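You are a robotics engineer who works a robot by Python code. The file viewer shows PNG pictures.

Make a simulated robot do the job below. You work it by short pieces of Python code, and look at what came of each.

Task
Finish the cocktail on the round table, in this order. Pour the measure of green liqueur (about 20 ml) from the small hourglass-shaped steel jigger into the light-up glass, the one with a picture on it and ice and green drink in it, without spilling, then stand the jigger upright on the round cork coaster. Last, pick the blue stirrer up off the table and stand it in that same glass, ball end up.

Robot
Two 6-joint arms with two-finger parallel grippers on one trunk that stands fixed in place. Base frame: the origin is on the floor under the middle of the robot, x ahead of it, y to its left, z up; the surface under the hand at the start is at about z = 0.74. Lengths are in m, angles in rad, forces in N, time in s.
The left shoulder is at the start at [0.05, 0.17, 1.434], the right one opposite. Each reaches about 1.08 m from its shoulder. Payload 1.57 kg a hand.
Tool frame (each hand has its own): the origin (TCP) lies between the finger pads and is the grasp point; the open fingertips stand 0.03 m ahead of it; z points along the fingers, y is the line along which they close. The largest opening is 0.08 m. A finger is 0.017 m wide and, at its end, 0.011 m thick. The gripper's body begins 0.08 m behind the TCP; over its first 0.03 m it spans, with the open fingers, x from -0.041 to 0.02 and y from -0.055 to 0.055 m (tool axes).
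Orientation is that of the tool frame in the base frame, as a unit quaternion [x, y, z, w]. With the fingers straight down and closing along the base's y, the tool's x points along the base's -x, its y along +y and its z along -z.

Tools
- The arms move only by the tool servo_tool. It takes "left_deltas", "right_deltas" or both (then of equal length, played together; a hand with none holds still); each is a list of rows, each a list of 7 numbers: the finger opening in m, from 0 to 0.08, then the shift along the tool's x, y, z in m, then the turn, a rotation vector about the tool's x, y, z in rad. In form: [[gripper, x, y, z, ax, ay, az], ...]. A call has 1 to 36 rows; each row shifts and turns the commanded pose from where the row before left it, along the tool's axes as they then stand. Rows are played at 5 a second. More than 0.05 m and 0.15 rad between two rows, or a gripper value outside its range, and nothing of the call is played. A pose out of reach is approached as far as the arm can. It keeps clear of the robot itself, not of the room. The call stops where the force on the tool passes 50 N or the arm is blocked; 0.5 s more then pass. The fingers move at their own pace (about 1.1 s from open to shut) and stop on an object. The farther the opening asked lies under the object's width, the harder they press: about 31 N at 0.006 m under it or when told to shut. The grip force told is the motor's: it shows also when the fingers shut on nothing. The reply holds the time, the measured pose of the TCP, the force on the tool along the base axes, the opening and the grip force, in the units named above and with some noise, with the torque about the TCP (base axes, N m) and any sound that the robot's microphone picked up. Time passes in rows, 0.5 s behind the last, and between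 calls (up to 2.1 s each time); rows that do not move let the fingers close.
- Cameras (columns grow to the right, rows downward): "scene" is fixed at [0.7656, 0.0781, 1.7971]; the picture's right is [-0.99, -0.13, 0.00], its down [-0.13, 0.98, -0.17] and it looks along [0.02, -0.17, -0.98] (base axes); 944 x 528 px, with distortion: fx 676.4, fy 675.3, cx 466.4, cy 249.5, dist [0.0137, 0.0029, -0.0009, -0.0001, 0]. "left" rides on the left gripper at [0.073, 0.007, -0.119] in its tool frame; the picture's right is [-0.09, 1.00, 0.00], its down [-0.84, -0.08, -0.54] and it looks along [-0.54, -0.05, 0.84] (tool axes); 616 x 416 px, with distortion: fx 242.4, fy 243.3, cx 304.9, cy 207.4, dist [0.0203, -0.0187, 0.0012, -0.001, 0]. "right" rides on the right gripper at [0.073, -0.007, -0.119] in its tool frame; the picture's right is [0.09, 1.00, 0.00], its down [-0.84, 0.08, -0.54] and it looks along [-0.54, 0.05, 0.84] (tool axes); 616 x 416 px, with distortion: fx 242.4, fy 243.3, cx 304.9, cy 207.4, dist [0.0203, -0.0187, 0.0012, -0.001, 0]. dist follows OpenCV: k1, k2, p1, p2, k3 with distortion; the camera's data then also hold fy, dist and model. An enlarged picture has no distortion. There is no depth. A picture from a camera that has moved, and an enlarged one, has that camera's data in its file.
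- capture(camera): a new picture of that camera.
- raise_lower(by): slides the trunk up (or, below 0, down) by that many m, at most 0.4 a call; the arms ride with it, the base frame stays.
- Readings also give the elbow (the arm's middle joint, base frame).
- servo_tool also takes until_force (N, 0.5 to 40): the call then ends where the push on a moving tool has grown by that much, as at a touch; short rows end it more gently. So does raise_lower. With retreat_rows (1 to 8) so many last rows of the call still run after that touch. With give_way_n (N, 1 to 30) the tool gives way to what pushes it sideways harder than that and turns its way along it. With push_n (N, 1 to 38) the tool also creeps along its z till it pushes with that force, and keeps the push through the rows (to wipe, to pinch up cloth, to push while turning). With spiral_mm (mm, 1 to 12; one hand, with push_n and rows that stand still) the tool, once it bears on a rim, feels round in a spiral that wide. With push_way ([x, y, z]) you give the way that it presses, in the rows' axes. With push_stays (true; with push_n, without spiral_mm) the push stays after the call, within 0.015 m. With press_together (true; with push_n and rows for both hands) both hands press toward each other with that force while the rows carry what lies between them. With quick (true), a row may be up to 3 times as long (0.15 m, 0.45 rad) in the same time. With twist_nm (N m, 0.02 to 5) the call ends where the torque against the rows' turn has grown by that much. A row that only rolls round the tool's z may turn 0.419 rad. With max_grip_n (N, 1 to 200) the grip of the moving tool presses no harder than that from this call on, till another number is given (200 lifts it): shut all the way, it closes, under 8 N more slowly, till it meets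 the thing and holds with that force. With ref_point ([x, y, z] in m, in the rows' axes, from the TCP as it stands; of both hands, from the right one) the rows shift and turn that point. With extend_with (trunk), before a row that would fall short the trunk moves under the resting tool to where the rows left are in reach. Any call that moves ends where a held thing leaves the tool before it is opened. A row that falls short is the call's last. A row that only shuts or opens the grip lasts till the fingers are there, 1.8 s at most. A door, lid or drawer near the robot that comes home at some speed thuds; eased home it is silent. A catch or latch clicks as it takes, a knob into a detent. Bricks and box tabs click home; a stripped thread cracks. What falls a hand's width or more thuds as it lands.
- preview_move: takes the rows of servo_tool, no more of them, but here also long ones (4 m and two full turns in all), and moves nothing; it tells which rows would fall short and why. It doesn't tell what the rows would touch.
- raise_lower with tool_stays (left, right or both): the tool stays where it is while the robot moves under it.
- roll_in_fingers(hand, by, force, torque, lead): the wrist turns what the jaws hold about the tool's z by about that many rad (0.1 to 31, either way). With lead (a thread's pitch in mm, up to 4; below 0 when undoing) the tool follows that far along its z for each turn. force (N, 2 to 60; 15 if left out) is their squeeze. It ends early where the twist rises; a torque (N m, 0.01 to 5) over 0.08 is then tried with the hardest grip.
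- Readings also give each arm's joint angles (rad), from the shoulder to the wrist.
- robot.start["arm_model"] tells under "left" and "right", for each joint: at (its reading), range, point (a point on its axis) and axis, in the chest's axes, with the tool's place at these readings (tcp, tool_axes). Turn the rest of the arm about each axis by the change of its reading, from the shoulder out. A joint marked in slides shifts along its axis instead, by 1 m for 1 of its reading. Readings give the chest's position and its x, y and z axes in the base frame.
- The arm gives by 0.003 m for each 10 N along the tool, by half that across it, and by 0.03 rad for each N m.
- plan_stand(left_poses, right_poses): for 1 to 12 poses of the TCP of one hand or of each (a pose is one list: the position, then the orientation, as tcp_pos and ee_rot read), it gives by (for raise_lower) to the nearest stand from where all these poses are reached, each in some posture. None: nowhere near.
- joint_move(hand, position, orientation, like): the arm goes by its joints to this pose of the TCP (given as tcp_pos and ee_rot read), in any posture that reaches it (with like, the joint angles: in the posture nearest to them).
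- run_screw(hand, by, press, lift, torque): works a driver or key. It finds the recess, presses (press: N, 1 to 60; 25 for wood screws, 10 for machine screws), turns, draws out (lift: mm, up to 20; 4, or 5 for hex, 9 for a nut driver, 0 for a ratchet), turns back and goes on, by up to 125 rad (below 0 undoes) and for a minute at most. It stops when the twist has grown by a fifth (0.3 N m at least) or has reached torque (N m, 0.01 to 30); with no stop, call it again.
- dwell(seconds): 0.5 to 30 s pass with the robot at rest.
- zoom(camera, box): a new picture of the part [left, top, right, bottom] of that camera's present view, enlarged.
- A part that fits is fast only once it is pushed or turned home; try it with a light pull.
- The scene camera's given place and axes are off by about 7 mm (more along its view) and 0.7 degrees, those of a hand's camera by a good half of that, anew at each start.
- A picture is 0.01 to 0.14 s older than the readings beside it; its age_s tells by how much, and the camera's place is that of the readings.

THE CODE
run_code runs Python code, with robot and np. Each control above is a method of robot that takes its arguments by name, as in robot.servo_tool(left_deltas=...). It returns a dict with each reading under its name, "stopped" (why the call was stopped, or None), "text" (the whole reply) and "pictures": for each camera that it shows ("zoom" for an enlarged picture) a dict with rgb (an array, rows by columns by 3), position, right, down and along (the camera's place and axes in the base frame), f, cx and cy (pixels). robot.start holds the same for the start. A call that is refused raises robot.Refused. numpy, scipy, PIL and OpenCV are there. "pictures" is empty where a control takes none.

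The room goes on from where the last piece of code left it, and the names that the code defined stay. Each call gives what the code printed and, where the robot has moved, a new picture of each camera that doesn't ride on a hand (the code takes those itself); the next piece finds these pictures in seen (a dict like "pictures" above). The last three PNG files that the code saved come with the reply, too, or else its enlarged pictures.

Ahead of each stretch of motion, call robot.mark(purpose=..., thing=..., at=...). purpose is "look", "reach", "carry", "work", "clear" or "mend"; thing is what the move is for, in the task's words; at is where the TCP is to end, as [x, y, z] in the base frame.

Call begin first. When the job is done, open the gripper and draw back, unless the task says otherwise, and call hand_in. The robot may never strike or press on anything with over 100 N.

Request:
begin()

```text
The code runs in /workdir/runs/start0.
time: 0.0
left_tcp_pos: [0.793, 0.1689, 1.2134]
left_ee_rot: [0.0, 1.0, 0.001, 0.0]
left_force: [0.0, 0.0, 0.6]
left_wrist_torque: [0.0, 0.02, 0.01]
left_finger_gap: 0.0801
left_finger_force: 0.2
left_joint angles: [0.0, 0.0, 0.155, 0.187, 0.0, -1.571, 0.0]
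left_elbow: [0.6947, 0.1676, 1.4358]
right_tcp_pos: [0.6388, -0.2256, 1.2123]
right_ee_rot: [0.0, 1.0, 0.0, -0.001]
right_force: [-0.2, 0.0, -0.5]
right_wrist_torque: [0.04, -0.01, -0.01]
right_finger_gap: 0.0801
right_finger_force: 0.1
right_joint angles: [0.094, 0.0, 0.094, 0.094, 0.0, -1.571, -0.094]
right_elbow: [0.5392, -0.2153, 1.4326]
trunk travel left (down, up): [-0.939, 0.031]
chest position: [0.0015, -0.0007, 1.4335]
chest axes: [[1.0, 0.0, -0.0007], [0.0, 1.0, 0.0001], [0.0007, -0.0001, 1.0]]
at 0 s; pictures: scene
```

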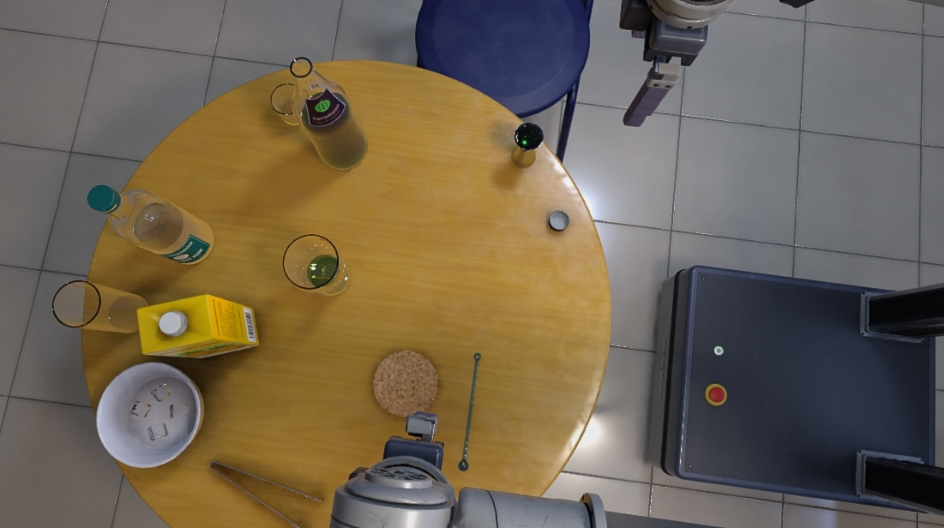

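```python
from PIL import Image
import json
print(robot.start.keys())
print(json.dumps(robot.start['arm_model'],default=str))
def save(p,n,s=1):
    im=Image.fromarray(np.asarray(p['rgb']).astype('uint8'))
    if s!=1: im=im.resize((int(im.width*s),int(im.height*s)),Image.LANCZOS)
    im.save(n)
for c in ['left','right']:
    r=robot.capture(camera=c)
    p=r['pictures'][c]
    print({k:v for k,v in p.items() if k!='rgb'})
    save(p,c+'.png',2)
    globals()['p0_'+c]=p
r=robot.zoom(camera='scene',box=[260,210,380,320]); save(r['pictures']['zoom'],'z.png')
print({k:v for k,v in r['pictures']['zoom'].items() if k!='rgb'})
print({k:v for k,v in robot.start['pictures']['scene'].items() if k!='rgb'})
```

```text
dict_keys(['stopped', 'text', 'time', 'left_tcp_pos', 'left_ee_rot', 'left_force', 'left_wrist_torque', 'left_finger_gap', 'left_finger_force', 'left_joint angles', 'left_elbow', 'right_tcp_pos', 'right_ee_rot', 'right_force', 'right_wrist_torque', 'right_finger_gap', 'right_finger_force', 'right_joint angles', 'right_elbow', 'trunk travel left (down, up)', 'chest position', 'chest axes', 'pictures', 'arm_model'])
{"left": {"at": [0.0, 0.0, 0.15568, 0.18692, 0.0, -1.5708, 0.0], "range": [[-1.8675, 1.8675], [0.0, 0.0], [0.0, 0.24435], [0.0, 0.24435], [-2.86234, 2.86234], [-2.00713, 2.00713], [-3.00197, 3.00197]], "point": [[0.049, 0.1701, -0.1093], [0.049, 0.1701, 0.0007], [0.4846, 0.1701, 0.001], [0.6915, 0.1701, 0.0012], [0.6915, 0.1701, 0.0012], [0.7915, 0.1701, 0.0012], [0.7916, 0.1701, -0.0638]], "axis": [[-0.0007, 0.0001, 1.0], [0.0, 0.0, 0.0], [1.0, 0.0, 0.0007], [1.0, 0.0, 0.0007], [-1.0, 0.0, -0.0007], [0.0, -1.0, 0.0], [-0.0007, 0.0, 1.0]], "slides": [false, false, true, true, false, false, false], "tcp": [0.7917, 0.1701, -0.2188], "tool_axes": [[-1.0, 0.0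, -0.0007], [0.0, 1.0, 0.0], [0.0007, 0.0, -1.0]]}, "right": {"at": [0.09407, 0.0, 0.09512, 0.09512, 0.0, -1.5708, -0.0939], "range": [[-1.8675, 1.8675], [0.0, 0.0], [0.0, 0.24435], [0.0, 0.24435], [-2.86234, 2.86234], [-2.00713, 2.00713], [-3.00197, 3.00197]], "point": [[0.049, -0.1699, -0.1093], [0.049, -0.1699, 0.0007], [0.4224, -0.2051, 0.001], [0.5369, -0.2159, 0.0011], [0.5369, -0.2159, 0.0011], [0.6365, -0.2253, 0.0012], [0.6365, -0.2253, -0.0638]], "axis": [[0.0007, -0.0001, -1.0], [0.0, 0.0, 0.0], [0.9956, -0.0939, 0.0007], [0.9956, -0.0939, 0.0007], [0.9956, -0.0939, 0.0007], [-0.0939, -0.9956, 0.0001], [0.0007, -0.0001, -1.0]], "slides": [false, false, true, true, false, false, false], "tcp": [0.6366, -0.2253, -0.2188], "tool_axes": [[-1.0, 0.0001, -0.0007], [0.0, 1.0, -0.0001], [0.0007, -0.0001, -1.0]]}}
{'position': array([0.7207, 0.1763, 1.3327]), 'right': array([ 9.300e-02,  9.956e-01, -4.000e-04]), 'down': array([ 0.8369, -0.078 ,  0.5418]), 'along': array([ 0.5394, -0.0507, -0.8405]), 'f': 242.4, 'cx': 304.9, 'cy': 207.4, 'fy': 243.3, 'dist': array([ 0.0203, -0.0187,  0.0012, -0.001 ,  0.    ]), 'model': 'radial', 'age_s': 0.117}
{'position': array([ 0.5649, -0.2336,  1.3323]), 'right': array([-9.140e-02,  9.959e-01,  3.000e-04]), 'down': array([0.8374, 0.0768, 0.5411]), 'along': array([ 0.5389,  0.0497, -0.841 ]), 'f': 242.4, 'cx': 304.9, 'cy': 207.4, 'fy': 243.3, 'dist': array([ 0.0203, -0.0187,  0.0012, -0.001 ,  0.    ]), 'model': 'radial', 'age_s': 0.109}
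{'position': array([0.7656, 0.0781, 1.7971]), 'right': array([-0.9912, -0.1326,  0.    ]), 'down': array([-0.1306,  0.976 , -0.1742]), 'along': array([ 0.0231, -0.1726, -0.9847]), 'f': 3210.9, 'cx': 1166.2, 'cy': 187.7, 'age_s': 0.118}
{'position': array([0.7656, 0.0781, 1.7971]), 'right': array([-0.9912, -0.1326,  0.    ]), 'down': array([-0.1306,  0.976 , -0.1742]), 'along': array([ 0.0231, -0.1726, -0.9847]), 'f': 676.4, 'cx': 466.4, 'cy': 249.5, 'fy': 675.3, 'dist': array([ 0.0137,  0.0029, -0.0009, -0.0001,  0.    ]), 'model': 'radial', 'age_s': 0.118}
at 0 s; pictures: left.png, right.png, z.png
```

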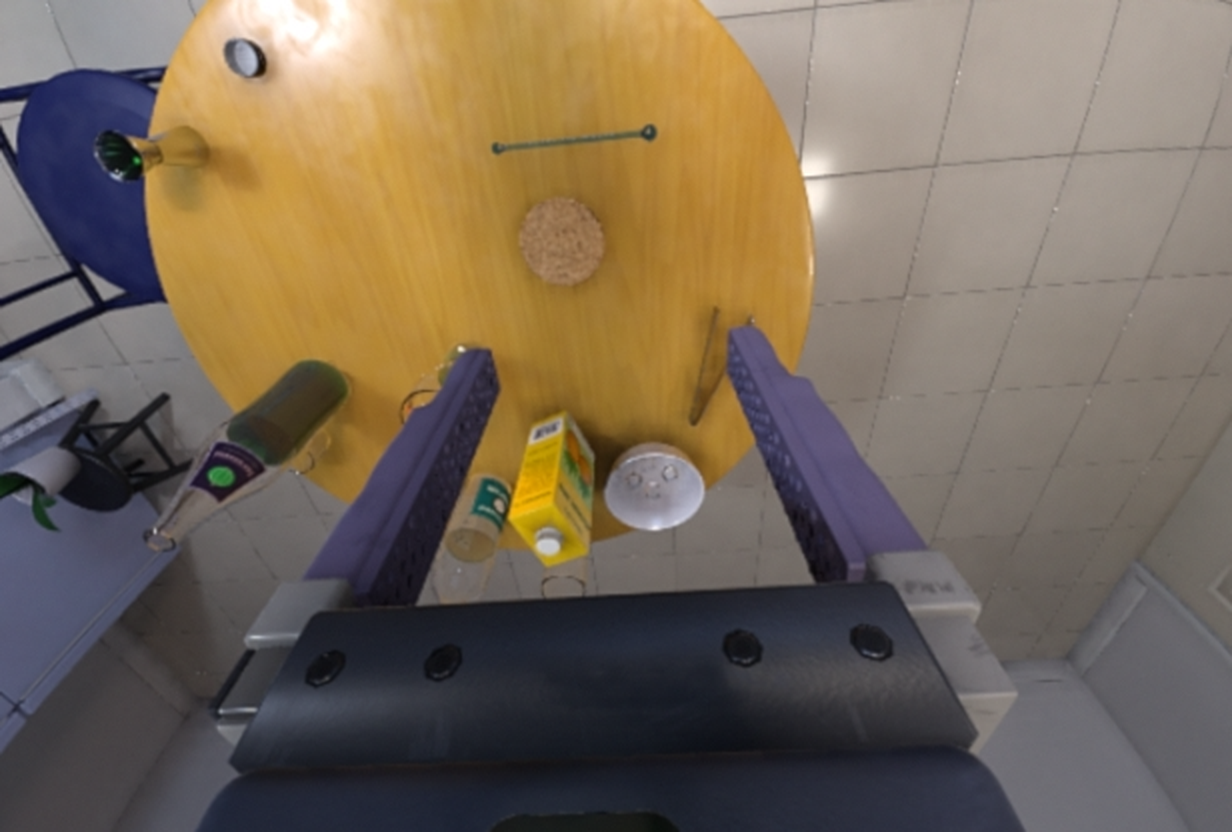

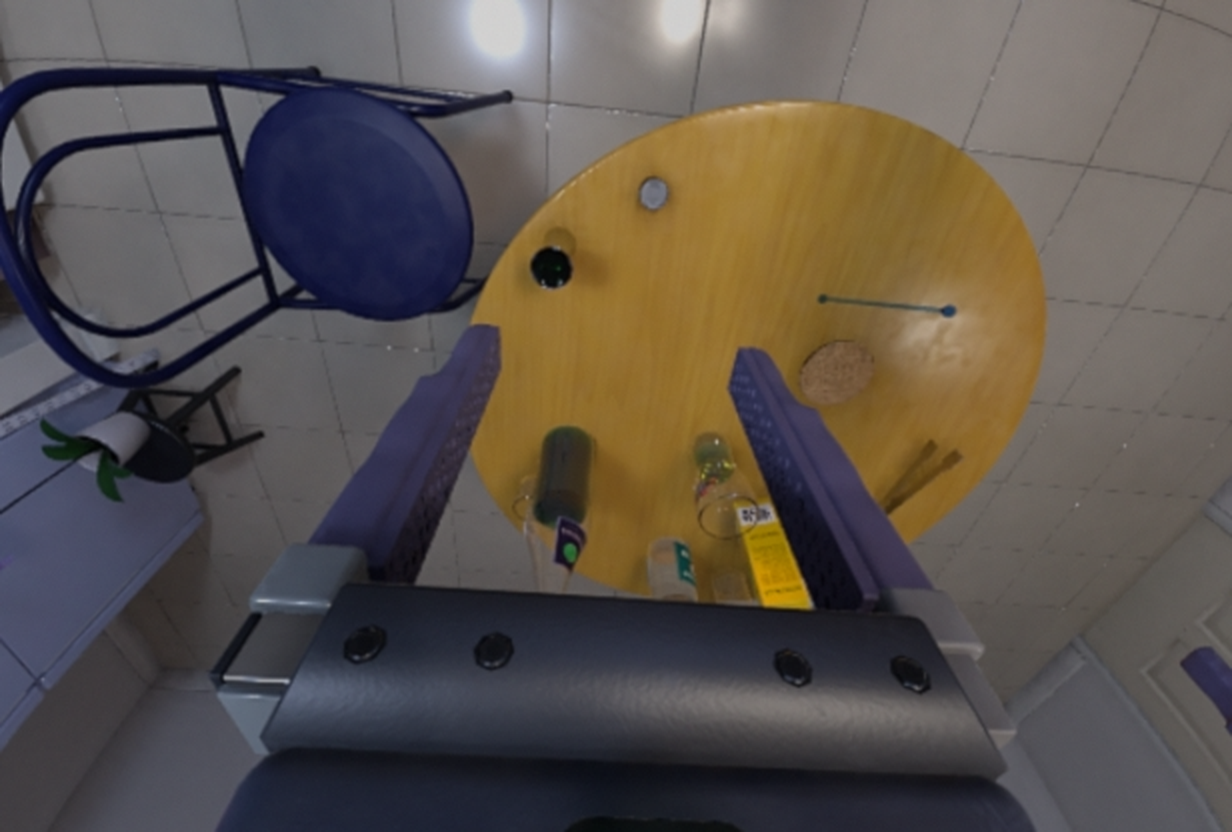

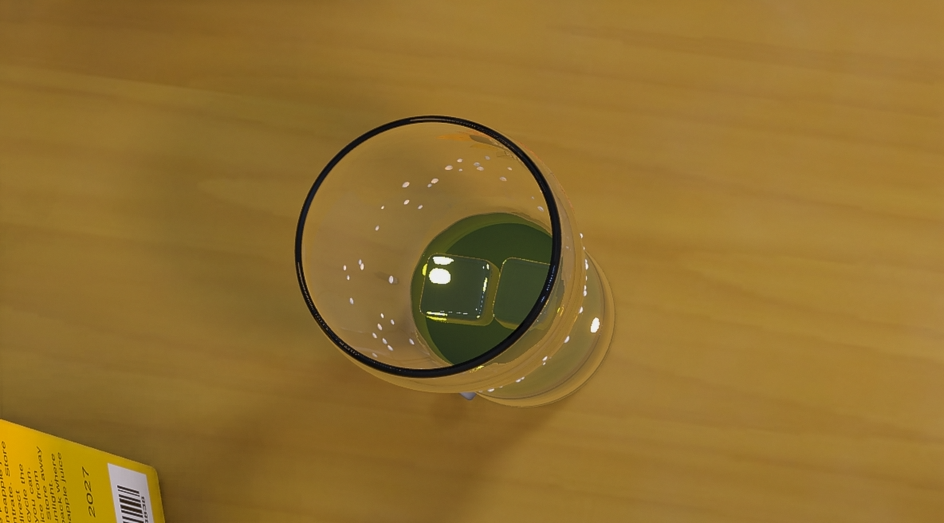

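```python
Z={}
def zoom(cam,box,name):
    r=robot.zoom(camera=cam,box=box); p=r['pictures']['zoom']; Z[name]=p; save(p,name+'.png'); return p
Z['sglass']=r['pictures']['zoom']
zoom('scene',[480,110,580,180],'sjig')
zoom('left',[30,40,130,110],'ljig')
zoom('right',[240,100,320,160],'rjig')
for k in Z: print(k,Z[k]['rgb'].shape,Z[k]['f'],Z[k]['cx'],Z[k]['cy'])
```

```text
sglass (523, 944, 3) 3210.9 1166.2 187.7
sjig (523, 944, 3) 5051.8 -2.9 1042.1
ljig (417, 616, 3) 1347.3 1573.6 954.3
rjig (417, 616, 3) 1693.1 481.0 745.9
at 0 s; pictures: sjig.png, ljig.png, rjig.png
```

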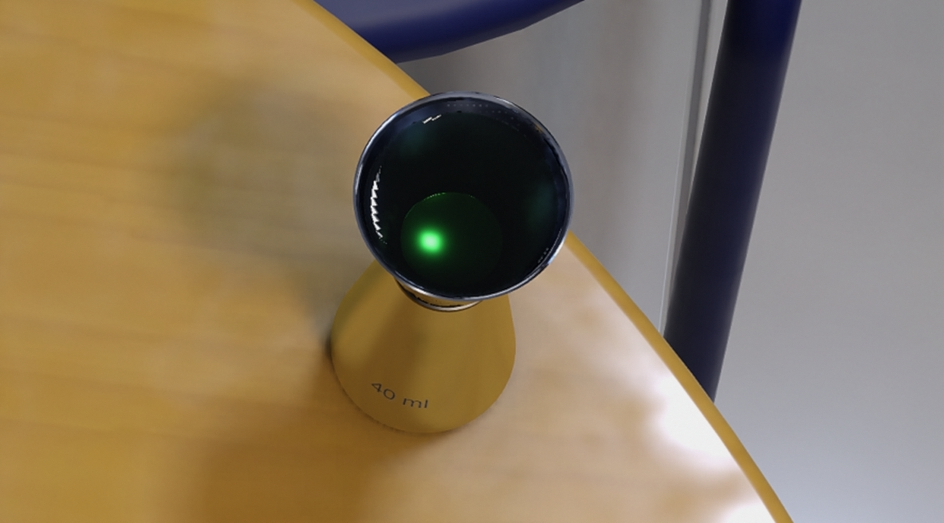

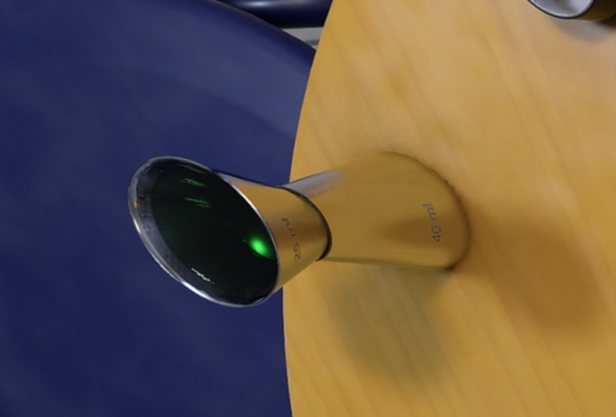

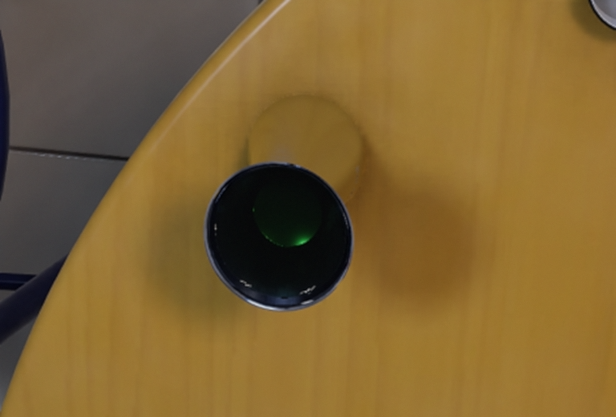

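```python
zoom('scene',[350,335,520,485],'sstir')
zoom('left',[230,45,350,150],'lstir')
zoom('right',[320,205,410,280],'rglass')
```

```text
at 0 s; pictures: sstir.png, lstir.png, rglass.png
```

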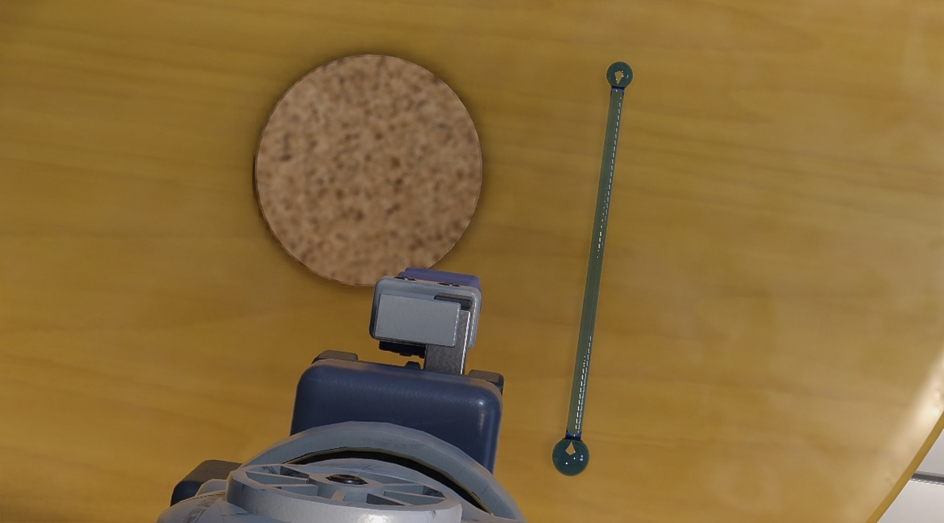

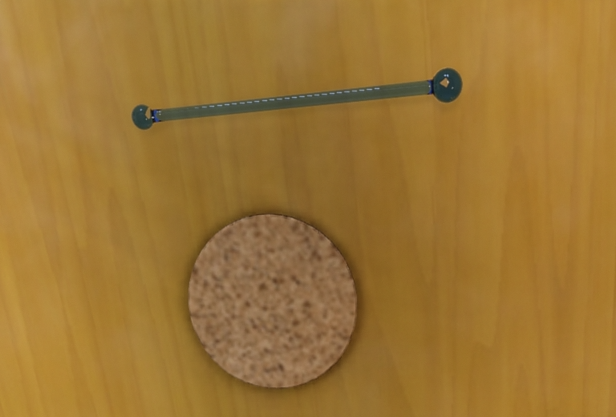

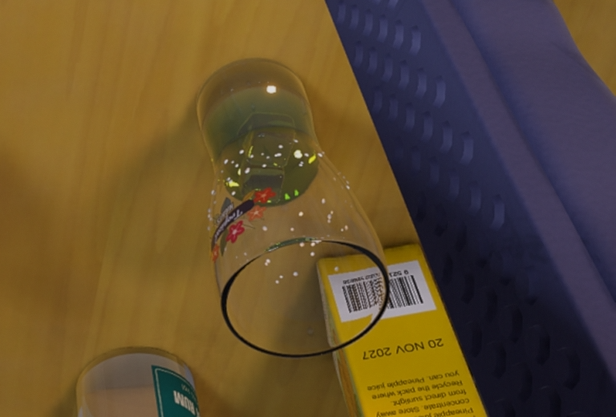

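```python
import cv2
from scipy.spatial.transform import Rotation as Rot
from scipy.optimize import least_squares
np.set_printoptions(precision=4,suppress=True,linewidth=160)
def ray(p,u,v):
    fx=p['f']; fy=p.get('fy',fx)
    if 'dist' in p:
        K=np.array([[fx,0,p['cx']],[0,fy,p['cy']],[0,0,1]])
        x,y=cv2.undistortPoints(np.array([[[u,v]]],float),K,np.array(p['dist']))[0,0]
    else: x=(u-p['cx'])/fx; y=(v-p['cy'])/fy
    d=np.array(p['along'])+x*np.array(p['right'])+y*np.array(p['down'])
    return np.array(p['position']),d/np.linalg.norm(d)
def onz(p,u,v,z):
    o,d=ray(p,u,v); return o+d*(z-o[2])/d[2]
def proj(p,X):
    X=np.atleast_2d(X)-p['position']
    x=X@p['right']/(X@p['along']); y=X@p['down']/(X@p['along'])
    if 'dist' in p:
        k1,k2,p1,p2,k3=p['dist']; r2=x*x+y*y; k=1+k1*r2+k2*r2*r2
        x,y=x*k+2*p1*x*y+p2*(r2+2*x*x), y*k+p1*(r2+2*y*y)+2*p2*x*y
    return np.stack([p['cx']+p['f']*x,p['cy']+p.get('fy',p['f'])*y],-1)
def tri(obs):
    A=np.zeros((3,3));b=np.zeros(3);R=[]
    for p,u,v in obs:
        o,d=ray(p,u,v); M=np.eye(3)-np.outer(d,d); A+=M;b+=M@o;R.append((o,M))
    X=np.linalg.solve(A,b); return X,np.array([np.linalg.norm(M@(X-o)) for o,M in R])
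p0_scene=robot.start['pictures']['scene']
print('jig top',tri([(Z['sjig'],463,196),(Z['ljig'],205,231),(Z['rjig'],279,237)]))
print('jig top LR',tri([(Z['ljig'],205,231),(Z['rjig'],279,237)]))
print('jig base',tri([(Z['sjig'],423,347),(Z['ljig'],412,210),(Z['rjig'],306,152)]))
print('big ball',tri([(Z['sstir'],570.5,456.5),(Z['lstir'],447,85),(p0_right,949/2,311/2)]))
print('small ball',tri([(Z['sstir'],619.5,75),(Z['lstir'],143.5,117),(p0_right,822.5/2,299/2)]))
print('coaster',tri([(Z['sstir'],369,170),(Z['lstir'],272.5,301),(p0_right,837/2,372/2)]))
print('glass rim',tri([(Z['sglass'],428,246),(Z['rglass'],305,297)]))
print('glass base',tri([(Z['sglass'],524,318),(Z['rglass'],252,105)]))
zoom('right',[385,125,495,210],'rstir')
zoom('left',[180,155,260,230],'lglass')
zoom('scene',[250,40,410,190],'sbottle')
```

```text
jig top (array([ 0.7176, -0.2793,  0.8245]), array([0.0028, 0.0024, 0.0021]))
jig top LR (array([ 0.7173, -0.2808,  0.8248]), array([0.0017, 0.0017]))
jig base (array([ 0.7172, -0.2797,  0.7278]), array([0.0037, 0.0035, 0.0031]))
big ball (array([0.7513, 0.2186, 0.7382]), array([0.0025, 0.0037, 0.0021]))
small ball (array([0.7513, 0.0542, 0.7362]), array([0.0027, 0.0033, 0.002 ]))
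coaster (array([0.8544, 0.1101, 0.7315]), array([0.0032, 0.0042, 0.0036]))
glass rim (array([ 0.998 , -0.0385,  0.8757]), array([0.0008, 0.0008]))
glass base (array([ 0.9992, -0.0372,  0.7258]), array([0.0003, 0.0003]))
at 0 s; pictures: rstir.png, lglass.png, sbottle.png
```

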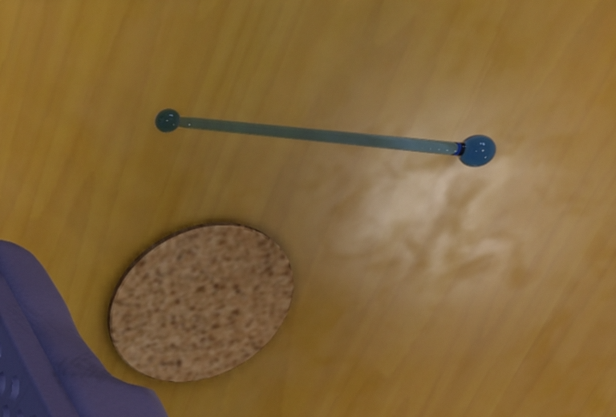

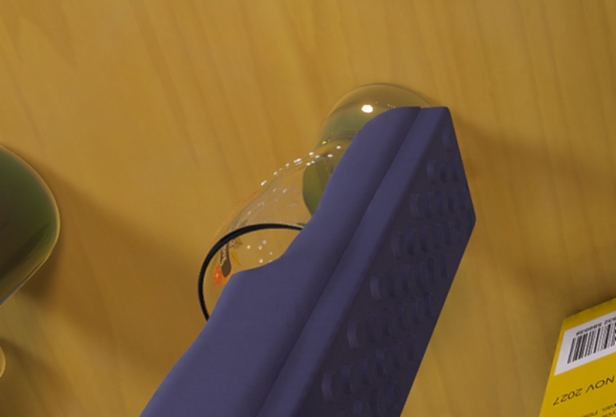

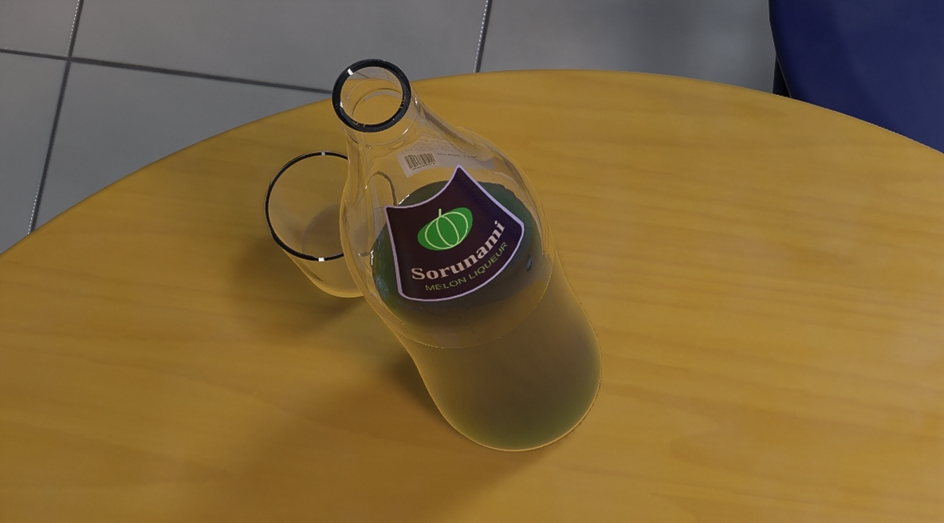

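```python
for kw in [dict(right_deltas=[[0.08,0,0,0.03,0,0,0]]),dict(right_deltas=[[0.08,0,0,0.05,0,0,0]]*6),dict(right_deltas=[[0.08,0,0,0.05,0,0,0]]*6,left_deltas=[[0.08,0,0,0.05,0,0,0]]*6),dict(right_deltas=[[0.08,0,0,0,0,-0.15,0]]*6)]:
    try:
        r=robot.preview_move(**kw); print(r['text']); print({k:v for k,v in r.items() if k not in('text',)})
    except Exception as e: print('ERR',e)
    print('--')
print(robot.start['text'])
```

```text
right hand would fall short: row 1 (row 1: the arm can't take that pose from this posture; short by 0.03 m and 0.0 rad; no clear posture reaches the last pose from here; with extend_with the robot looks for a place from which the rows are in reach)
{'stopped': None, 'right hand would fall short': "row 1 (row 1: the arm can't take that pose from this posture; short by 0.03 m and 0.0 rad; no clear posture reaches the last pose from here; with extend_with the robot looks for a place from which the rows are in reach)", 'pictures': {}}
--
right hand would fall short: row 1, 2, 3, 4, 5, 6 (row 1: the arm can't take that pose from this posture; short by 0.049 m and 0.0 rad; the last pose is in reach with the trunk moved by -0.3 m; with extend_with the robot looks for a place from which the rows are in reach)
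{'stopped': None, 'right hand would fall short': "row 1, 2, 3, 4, 5, 6 (row 1: the arm can't take that pose from this posture; short by 0.049 m and 0.0 rad; the last pose is in reach with the trunk moved by -0.3 m; with extend_with the robot looks for a place from which the rows are in reach)", 'pictures': {}}
--
left hand would fall short: row 1, 2, 3, 4, 5, 6 (row 1: the arm can't take that pose from this posture; short by 0.049 m and 0.0 rad; the last pose is in reach with the trunk moved by -0.3 m; with extend_with the robot looks for a place from which the rows are in reach)
right hand would fall short: row 1, 2, 3, 4, 5, 6 (row 1: the arm can't take that pose from this posture; short by 0.049 m and 0.0 rad; the last pose is in reach with the trunk moved by -0.3 m; with extend_with the robot looks for a place from which the rows are in reach)
{'stopped': None, 'left hand would fall short': "row 1, 2, 3, 4, 5, 6 (row 1: the arm can't take that pose from this posture; short by 0.049 m and 0.0 rad; the last pose is in reach with the trunk moved by -0.3 m; with extend_with the robot looks for a place from which the rows are in reach)", 'right hand would fall short': "row 1, 2, 3, 4, 5, 6 (row 1: the arm can't take that pose from this posture; short by 0.049 m and 0.0 rad; the last pose is in reach with the trunk moved by -0.3 m; with extend_with the robot looks for a place from which the rows are in reach)", 'pictures': {}}
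--
right hand would fall short: row 2, 3, 4, 5, 6 (row 2: the arm can't take that pose from this posture; short by 0.002 m and 0.157 rad; no clear posture reaches the last pose from here; with extend_with the robot looks for a place from which the rows are in reach)
{'stopped': None, 'right hand would fall short': "row 2, 3, 4, 5, 6 (row 2: the arm can't take that pose from this posture; short by 0.002 m and 0.157 rad; no clear posture reaches the last pose from here; with extend_with the robot looks for a place from which the rows are in reach)", 'pictures': {}}
--
time: 0.0
left_tcp_pos: [0.793, 0.1689, 1.2134]
left_ee_rot: [0.0, 1.0, 0.001, 0.0]
left_force: [0.0, 0.0, 0.6]
left_wrist_torque: [0.0, 0.02, 0.01]
left_finger_gap: 0.0801
left_finger_force: 0.2
left_joint angles: [0.0, 0.0, 0.155, 0.187, 0.0, -1.571, 0.0]
left_elbow: [0.6947, 0.1676, 1.4358]
right_tcp_pos: [0.6388, -0.2256, 1.2123]
right_ee_rot: [0.0, 1.0, 0.0, -0.001]
right_force: [-0.2, 0.0, -0.5]
right_wrist_torque: [0.04, -0.01, -0.01]
right_finger_gap: 0.0801
right_finger_force: 0.1
right_joint angles: [0.094, 0.0, 0.094, 0.094, 0.0, -1.571, -0.094]
right_elbow: [0.5392, -0.2153, 1.4326]
trunk travel left (down, up): [-0.939, 0.031]
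chest position: [0.0015, -0.0007, 1.4335]
chest axes: [[1.0, 0.0, -0.0007], [0.0, 1.0, 0.0001], [0.0007, -0.0001, 1.0]]
at 0 s; pictures: scene
```

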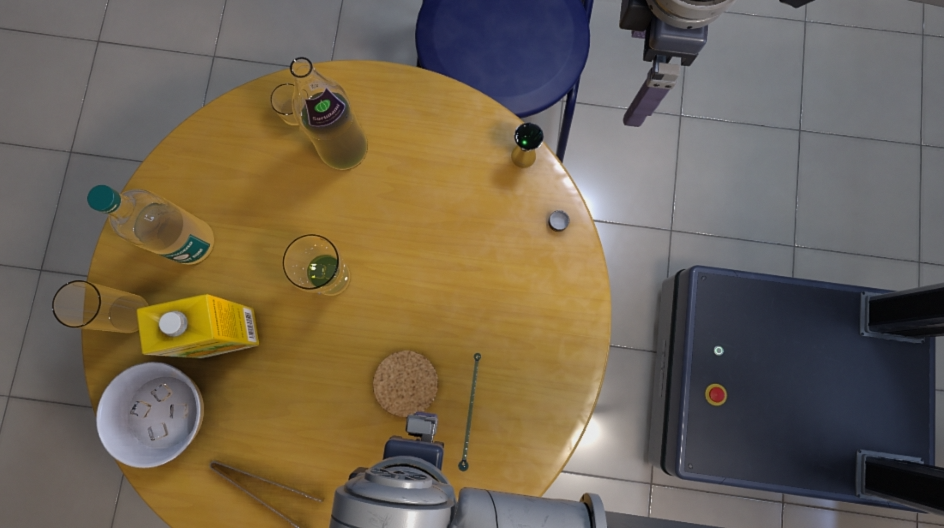

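```python
from PIL import ImageDraw
S=robot.start
def pose(r,h): return np.array(r[h+'_tcp_pos'],float),Rot.from_quat(r[h+'_ee_rot']).as_matrix()
def draw(p,pts=(),lines=(),s=1,name=None):
    im=Image.fromarray(np.asarray(p['rgb']).astype('uint8'))
    if s!=1: im=im.resize((int(im.width*s),int(im.height*s)),Image.LANCZOS)
    d=ImageDraw.Draw(im)
    if len(pts):
        for u,v in (proj(p,np.array(pts))+.5)*s-.5: d.line([u-4,v,u+4,v],fill='red'); d.line([u,v-4,u,v+4],fill='red')
    for L in lines:
        d.line([tuple(x) for x in (proj(p,np.array(L))+.5)*s-.5],fill='red')
    if name: im.save(name)
    return im
def mosaic(ims,name,cols=2):
    w=max(i.width for i in ims);h=max(i.height for i in ims)
    M=Image.new('RGB',(w*cols,h*((len(ims)+cols-1)//cols)))
    for k,i in enumerate(ims): M.paste(i,(w*(k%cols),h*(k//cols)))
    M.save(name)
ims=[]
def zoomq(cam,box,name):
    r=robot.zoom(camera=cam,box=[int(round(b)) for b in box]); p=r['pictures']['zoom']; Z[name]=p; return p
tipc=np.array([[x,y,0.03] for x in(-.0085,.0085) for y in(-.04,.04)])
for h in ['left','right']:
    t,R=pose(S,h)
    for k,b in enumerate([[190,145,293,215],[330,145,433,215]]):
        p=zoomq(h,b,h+'tip%d'%k); ims.append(draw(p,t+tipc@R.T))
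        print(h,k,proj(p,t+tipc@R.T).round(1).tolist())
mosaic(ims,'tips.png')
t,R=pose(S,'right')
p=zoomq('scene',[590,30,750,140],'sfing'); draw(p,t+tipc@R.T,name='sf.png'); print(proj(p,t+tipc@R.T))
```

```text
left 0 [[351.0, 290.3], [1033.6, 234.8], [317.9, 158.4], [1039.3, 96.3]]
left 1 [[-483.6, 290.5], [198.0, 235.2], [-516.6, 158.9], [203.6, 96.8]]
right 0 [[346.8, 245.5], [1023.6, 300.0], [341.5, 109.1], [1056.4, 169.9]]
right 1 [[-487.7, 245.8], [188.0, 300.2], [-493.1, 109.6], [220.7, 170.3]]
[[297.9124   8.0983]
 [262.1393 373.4494]
 [380.3317  18.1956]
 [346.2919 384.0023]]
at 0 s; pictures: tips.png, sf.png
```

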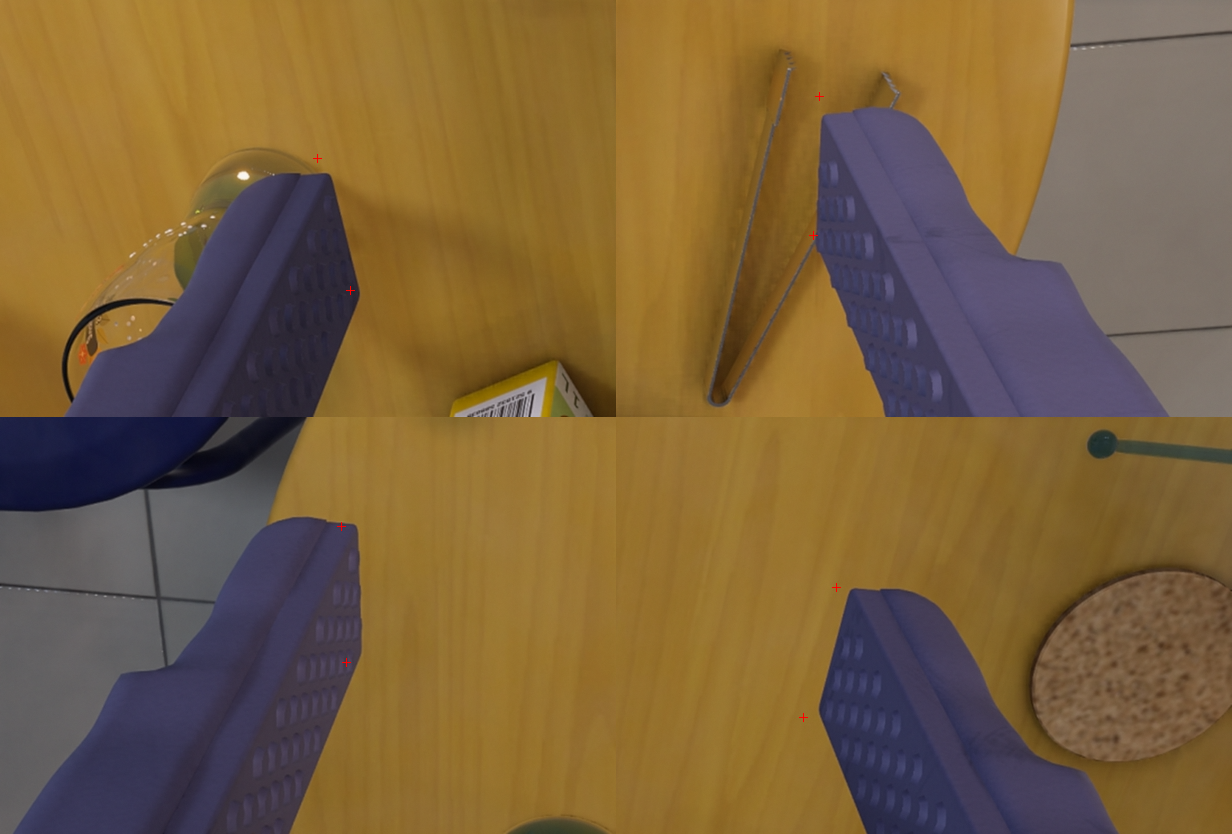

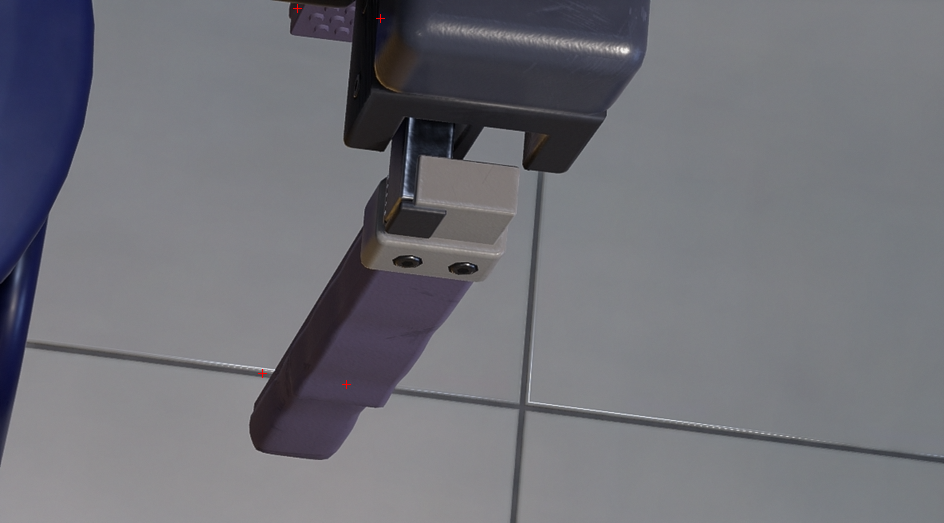

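```python
d2r=np.pi/180
def Rx(a): return Rot.from_rotvec([a,0,0]).as_matrix()
def Ry(a): return Rot.from_rotvec([0,a,0]).as_matrix()
def Rz(a): return Rot.from_rotvec([0,0,a]).as_matrix()
R0=np.diag([-1.,1,-1]); SH={'left':np.array([0.0505,0.1694]),'right':np.array([0.0505,-0.1706])}; LT=0.22
def fk(h,q,wz):
    yaw,r,a,b,c=q   # b: pitch down from radial
    R=Rz(yaw)@Rx(a)@Ry(b-np.pi/2)@R0@Rz(c)
    W=np.r_[SH[h]+r*np.array([np.cos(yaw),np.sin(yaw)]),wz]
    return W+LT*R[:,2],R
def ik(h,t,R):
    W=t-LT*R[:,2]; d=W[:2]-SH[h]; yaw=np.arctan2(d[1],d[0]); r=np.hypot(*d)
    z=Rz(-yaw)@R[:,2]; b=np.arccos(z[0]); a=np.arctan2(z[1],-z[2])
    M=(Rz(yaw)@Rx(a)@Ry(b-np.pi/2)@R0).T@R
    return np.array([yaw,r,a,b,np.arctan2(M[1,0],M[0,0])]),W[2]
def ori(head,pitch,roll): return Rz(head*d2r)@Ry(pitch*d2r-np.pi/2)@R0@Rz(roll*d2r)
def rows(start,poses,g):
    out=[];t,R=start
    g=np.broadcast_to(g,len(poses))
    for (t2,R2),gg in zip(poses,g):
        out.append([float(gg)]+[float(x) for x in R.T@(t2-t)]+[float(x) for x in Rot.from_matrix(R.T@R2).as_rotvec()]); t,R=t2,R2
    return out
def stat(rw):
    a=np.array(rw); return len(a),np.linalg.norm(a[:,1:4],axis=1).max().round(4),np.linalg.norm(a[:,4:],axis=1).max().round(4)
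def trap(n,k):
    v=np.minimum(1,np.minimum(np.arange(n)+.5,n-np.arange(n)-.5)/k); v=0.5-0.5*np.cos(np.pi*v); return np.cumsum(v)/v.sum()
def jpath(h,A,B,ss):
    qa,wz=ik(h,*A); qb,_=ik(h,*B); return [fk(h,qa+(qb-qa)*s,wz) for s in ss]
print(robot.capture(camera='scene')['text'])
for h in SH: print(h,ik(h,*pose(S,h)))
Rj=ori(3,15,180); hd=np.array([np.cos(3*d2r),np.sin(3*d2r),0])
Bp=(np.array([0.7175,-0.281,0.785])-0.08*hd,Rj); print(ik('right',*Bp))
Rl=ori(-5,15,0); Wl=np.r_[SH['left']+0.44*np.array([np.cos(22*d2r),np.sin(22*d2r)]),1]
Bl=(Wl+LT*Rl[:,2],Rl); print(ik('left',*Bl),Bl[0])
ss=trap(27,5)
rr=rows(pose(S,'right'),jpath('right',pose(S,'right'),Bp,ss),0.08); rl=rows(pose(S,'left'),jpath('left',pose(S,'left'),Bl,ss),0.08)
print(stat(rr),stat(rl))
print(robot.preview_move(left_deltas=rl,right_deltas=rr)['text'])
E=np.array([onz(p0_scene,u,v,0.73) for u,v in [(611,320),(345,60),(82,330),(545,492),(140,165),(560,165)]])
print(least_squares(lambda c:np.hypot(E[:,0]-c[0],E[:,1]-c[1])-c[2],[1,0,.4]).x)
print('cap',onz(p0_scene,558,221,0.74),'bottle',onz(p0_scene,343,147,0.73),'carton',onz(p0_scene,254,309,.73),onz(p0_scene,259,346,.73))
print('chair back',[onz(p0_right,u/2,v/2,z) for u,v,z in[(10,95,.85),(130,380,.85),(215,75,.5)]])
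```

```text
taken
left (array([-0.0013,  0.7425,  0.002 ,  1.5708, -0.0013]), np.float64(1.43339956000044))
right (array([-0.0931,  0.5913, -0.0002,  1.5728, -0.0931]), np.float64(1.43229956000044))
(array([-0.3235,  0.3954,  0.9403,  0.4545,  2.1512]), np.float64(0.8419401899225546))
(array([ 0.384 ,  0.44  , -1.0376,  0.5343,  1.1008]), np.float64(1.0)) [0.6702 0.3157 0.9431]
(27, np.float64(0.0141), np.float64(0.154)) (27, np.float64(0.018), np.float64(0.0715))
right hand would fall short: row 24, 25, 26, 27 (row 24: joint 2, 3 at its end (1 is at the shoulder); short by 0.009 m and 0.087 rad; no clear posture reaches the last pose from here; it does with the tool turned by [0.07, 0.0, 0.244] rad about the base axes; with extend_with the robot looks for a place from which the rows are in reach)
[0.9648 0.0065 0.4147]
cap [ 0.6514 -0.1725  0.74  ] bottle [ 1.0145 -0.2519  0.73  ] carton [1.1096 0.03   0.73  ] [1.0911 0.0859 0.73  ]
chair back [array([ 0.597 , -0.7444,  0.85  ]), array([ 0.8762, -0.7467,  0.85  ]), array([ 0.583 , -0.7896,  0.5   ])]
at 0 s; pictures: scene
```

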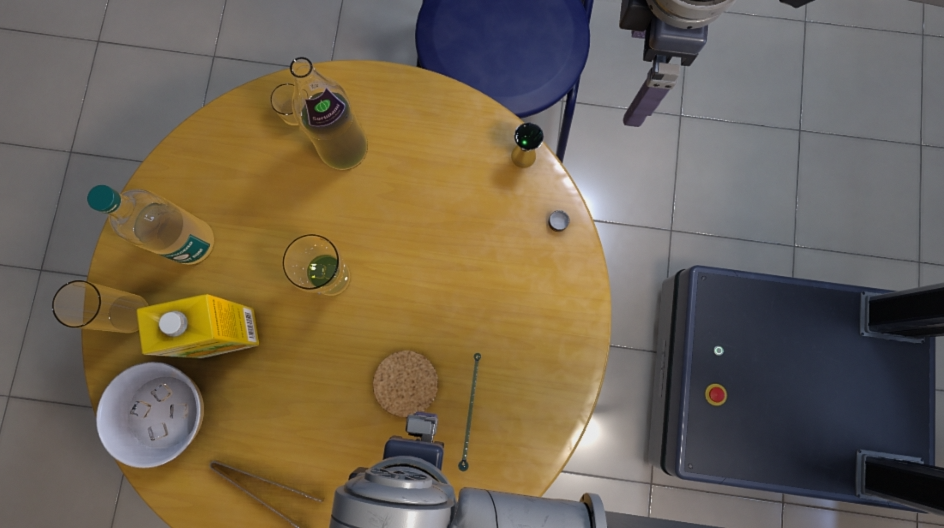

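```python
Bp=(np.array([0.7175,-0.2800,0.785])-0.065*hd,Rj); print(ik('right',*Bp))
ss=trap(28,5)
pr=jpath('right',pose(S,'right'),Bp,ss); pl=jpath('left',pose(S,'left'),Bl,ss)
rr=rows(pose(S,'right'),pr,0.08); rl=rows(pose(S,'left'),pl,0.08)
print(stat(rr),stat(rl))
tx=robot.preview_move(left_deltas=rl,right_deltas=rr)['text']; print(tx)
if 'would fall short' not in tx or 'no row' in tx:
    robot.mark(purpose='reach',thing='steel jigger',at=[float(x) for x in Bp[0]])
    r=robot.servo_tool(left_deltas=rl,right_deltas=rr); print(r['text']); L=r
    print(pr[-1][0],pl[-1][0])
    for h in SH: print(h,ik(h,*pose(r,h)))
    for c in SH:
        p=robot.capture(camera=c)['pictures'][c]; Z['p1'+c]=p; save(p,c+'.png',1.5)
```

```text
(array([-0.3078,  0.4091,  0.9207,  0.4418,  2.173 ]), np.float64(0.8419401899225546))
(28, np.float64(0.0133), np.float64(0.1475)) (28, np.float64(0.0173), np.float64(0.0685))
every row is in reach
time: 6.1
left_tcp_pos: [0.6699, 0.3177, 1.3754]
left_ee_rot: [0.036, 0.793, -0.028, 0.607]
left_force: [-0.6, 0.3, 0.2]
left_wrist_torque: [0.03, -0.03, 0.03]
left_finger_gap: 0.0801
left_finger_force: 0.1
left_joint angles: [0.387, 0.0, 0.005, 0.035, 1.04, -0.541, -1.105]
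left_elbow: [0.3659, 0.2976, 1.4329]
right_tcp_pos: [0.6512, -0.2819, 1.3774]
right_ee_rot: [0.793, 0.022, 0.609, -0.015]
right_force: [0.6, 0.7, 0.7]
right_wrist_torque: [0.0, -0.04, 0.01]
right_finger_gap: 0.0801
right_finger_force: 0.0
right_joint angles: [0.309, 0.0, 0.003, 0.003, 0.923, -0.44, 2.168]
right_elbow: [0.3432, -0.2667, 1.4365]
left joints allow a turn about the tool's z of: [1.92, -4.014]
right joints allow a turn about the tool's z of: [0.698, -5.061]
trunk travel left (down, up): [-0.939, 0.031]
chest position: [0.0012, -0.0004, 1.4335]
chest axes: [[1.0, 0.0, -0.0001], [0.0, 1.0, -0.0001], [0.0001, 0.0001, 1.0]]
[ 0.6526 -0.2834  1.3754] [0.6702 0.3157 1.3765]
left (array([ 0.39  ,  0.441 , -1.0422,  0.5442,  1.1067]), np.float64(1.4328363654192908))
right (array([-0.3053,  0.4073,  0.9189,  0.4395,  2.1721]), np.float64(1.434185011380004))
at 6 s; pictures: scene, left.png, right.png
```

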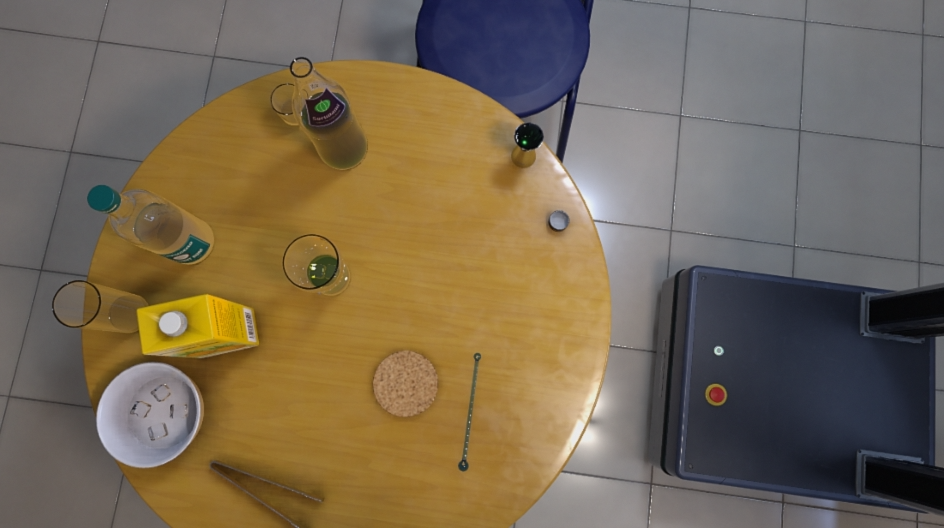

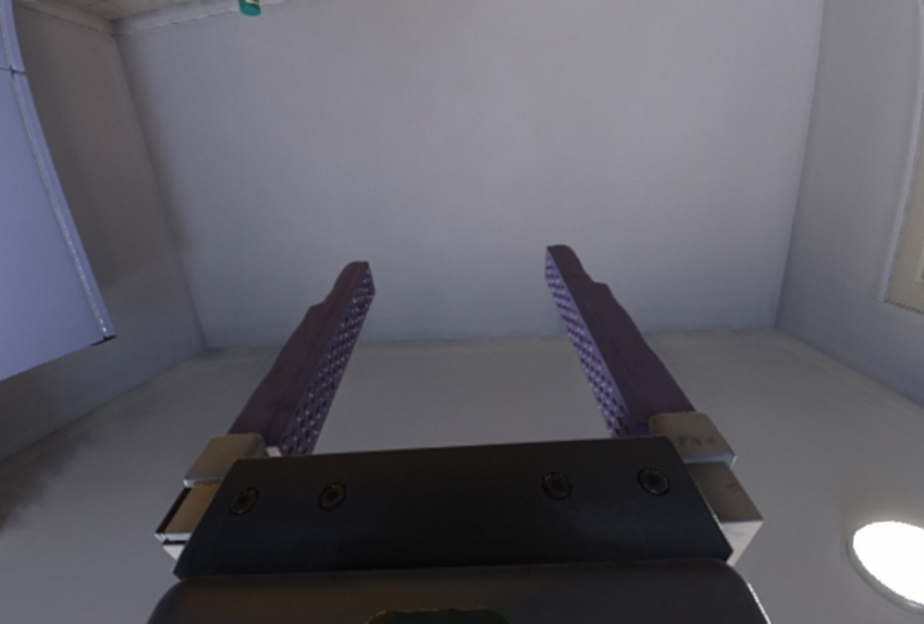

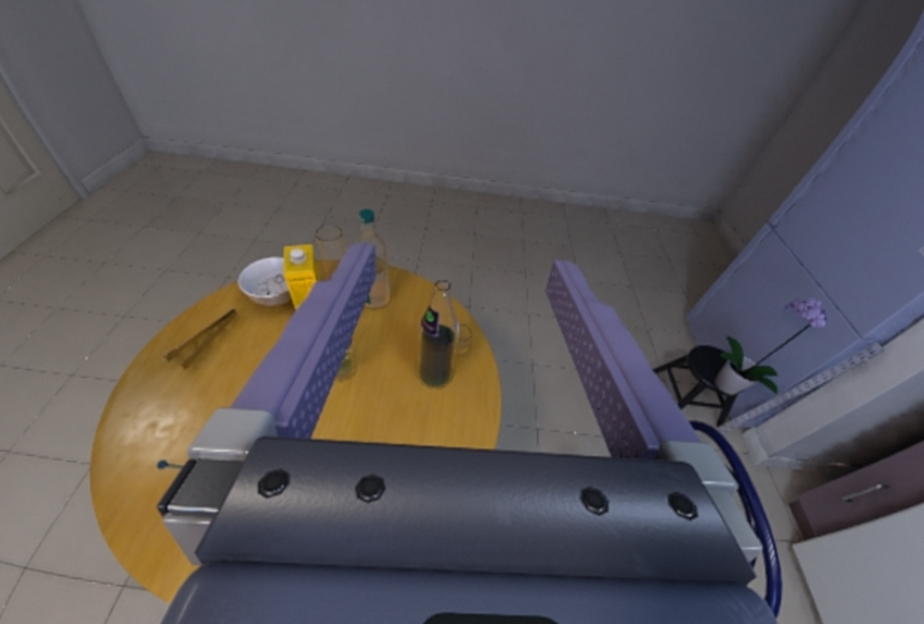

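```python
r=robot.raise_lower(by=-0.4); print(r['text']); L=r; RD={'p2':r}
def snap(tag,s=1.5):
    for c in SH:
        p=robot.capture(camera=c)['pictures'][c]; Z[tag+c]=p; save(p,c+'.png',s)
snap('p2')
```

```text
time: 11.0
left_tcp_pos: [0.6703, 0.3162, 0.977]
left_ee_rot: [0.036, 0.792, -0.028, 0.609]
left_force: [0.5, -0.3, -0.7]
left_wrist_torque: [-0.04, 0.0, 0.0]
left_finger_gap: 0.0801
left_finger_force: 0.1
left_joint angles: [0.386, 0.0, 0.005, 0.035, 1.044, -0.539, -1.108]
left_elbow: [0.3639, 0.2989, 1.033]
right_tcp_pos: [0.6509, -0.2829, 0.9775]
right_ee_rot: [0.792, 0.022, 0.61, -0.014]
right_force: [-0.5, -0.1, 0.6]
right_wrist_torque: [0.05, 0.02, 0.03]
right_finger_gap: 0.0801
right_finger_force: 0.0
right_joint angles: [0.309, 0.0, 0.003, 0.003, 0.925, -0.44, 2.164]
right_elbow: [0.3443, -0.2657, 1.0352]
trunk travel left (down, up): [-0.539, 0.431]
chest position: [0.0, 0.0011, 1.0343]
chest axes: [[1.0, 0.0, -0.0001], [0.0, 1.0, -0.0001], [0.0001, 0.0001, 1.0]]
at 11 s; pictures: scene, left.png, right.png
```

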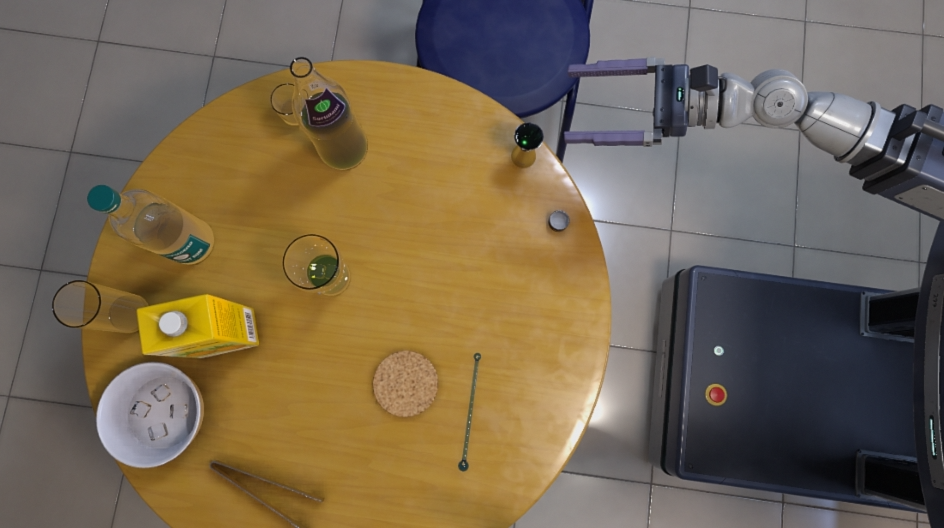

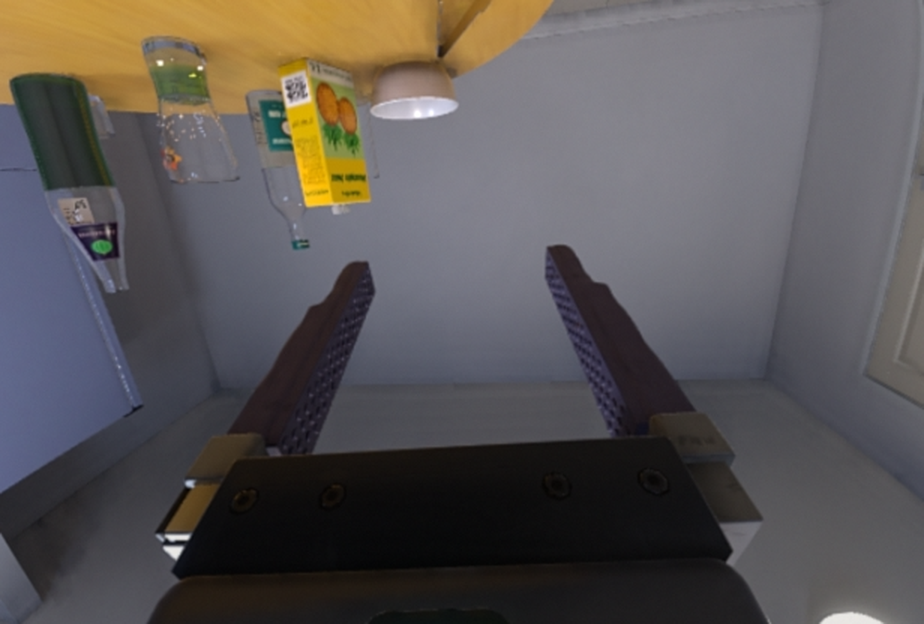

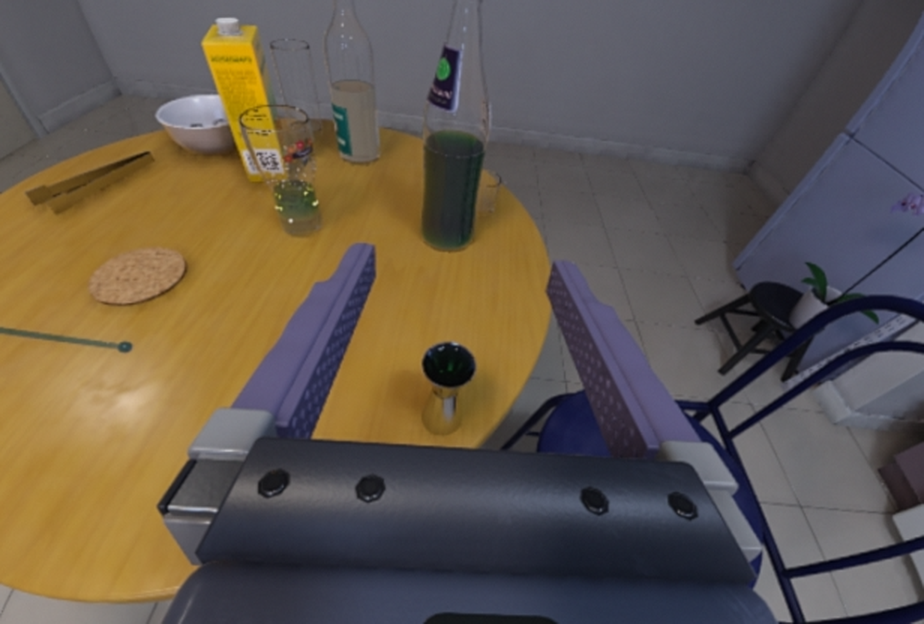

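```python
a=zoomq('right',[246,222,349,292],'rjig2'); b=zoomq('right',[120,62,270,164],'rglass2'); c=zoomq('left',[45,15,215,130],'lglass2'); d=zoomq('right',[20,155,150,243],'rco2')
mosaic([draw(x) for x in(a,b,c,d)],'m.png')
t,R=pose(L,'right')
p=zoomq('scene',[550,50,730,155],'sfing2'); draw(p,t+tipc@R.T,name='sf.png'); print(proj(p,t+tipc@R.T))
p=zoomq('scene',[330,335,560,485],'sstir2')
draw(Z['lglass2'],s=2,name='g.png')
```

```text
[[115.3868 397.7851]
 [132.2189 109.2972]
 [107.9025 374.3446]
 [125.1615  80.8894]]
at 11 s; pictures: m.png, sf.png, g.png
```

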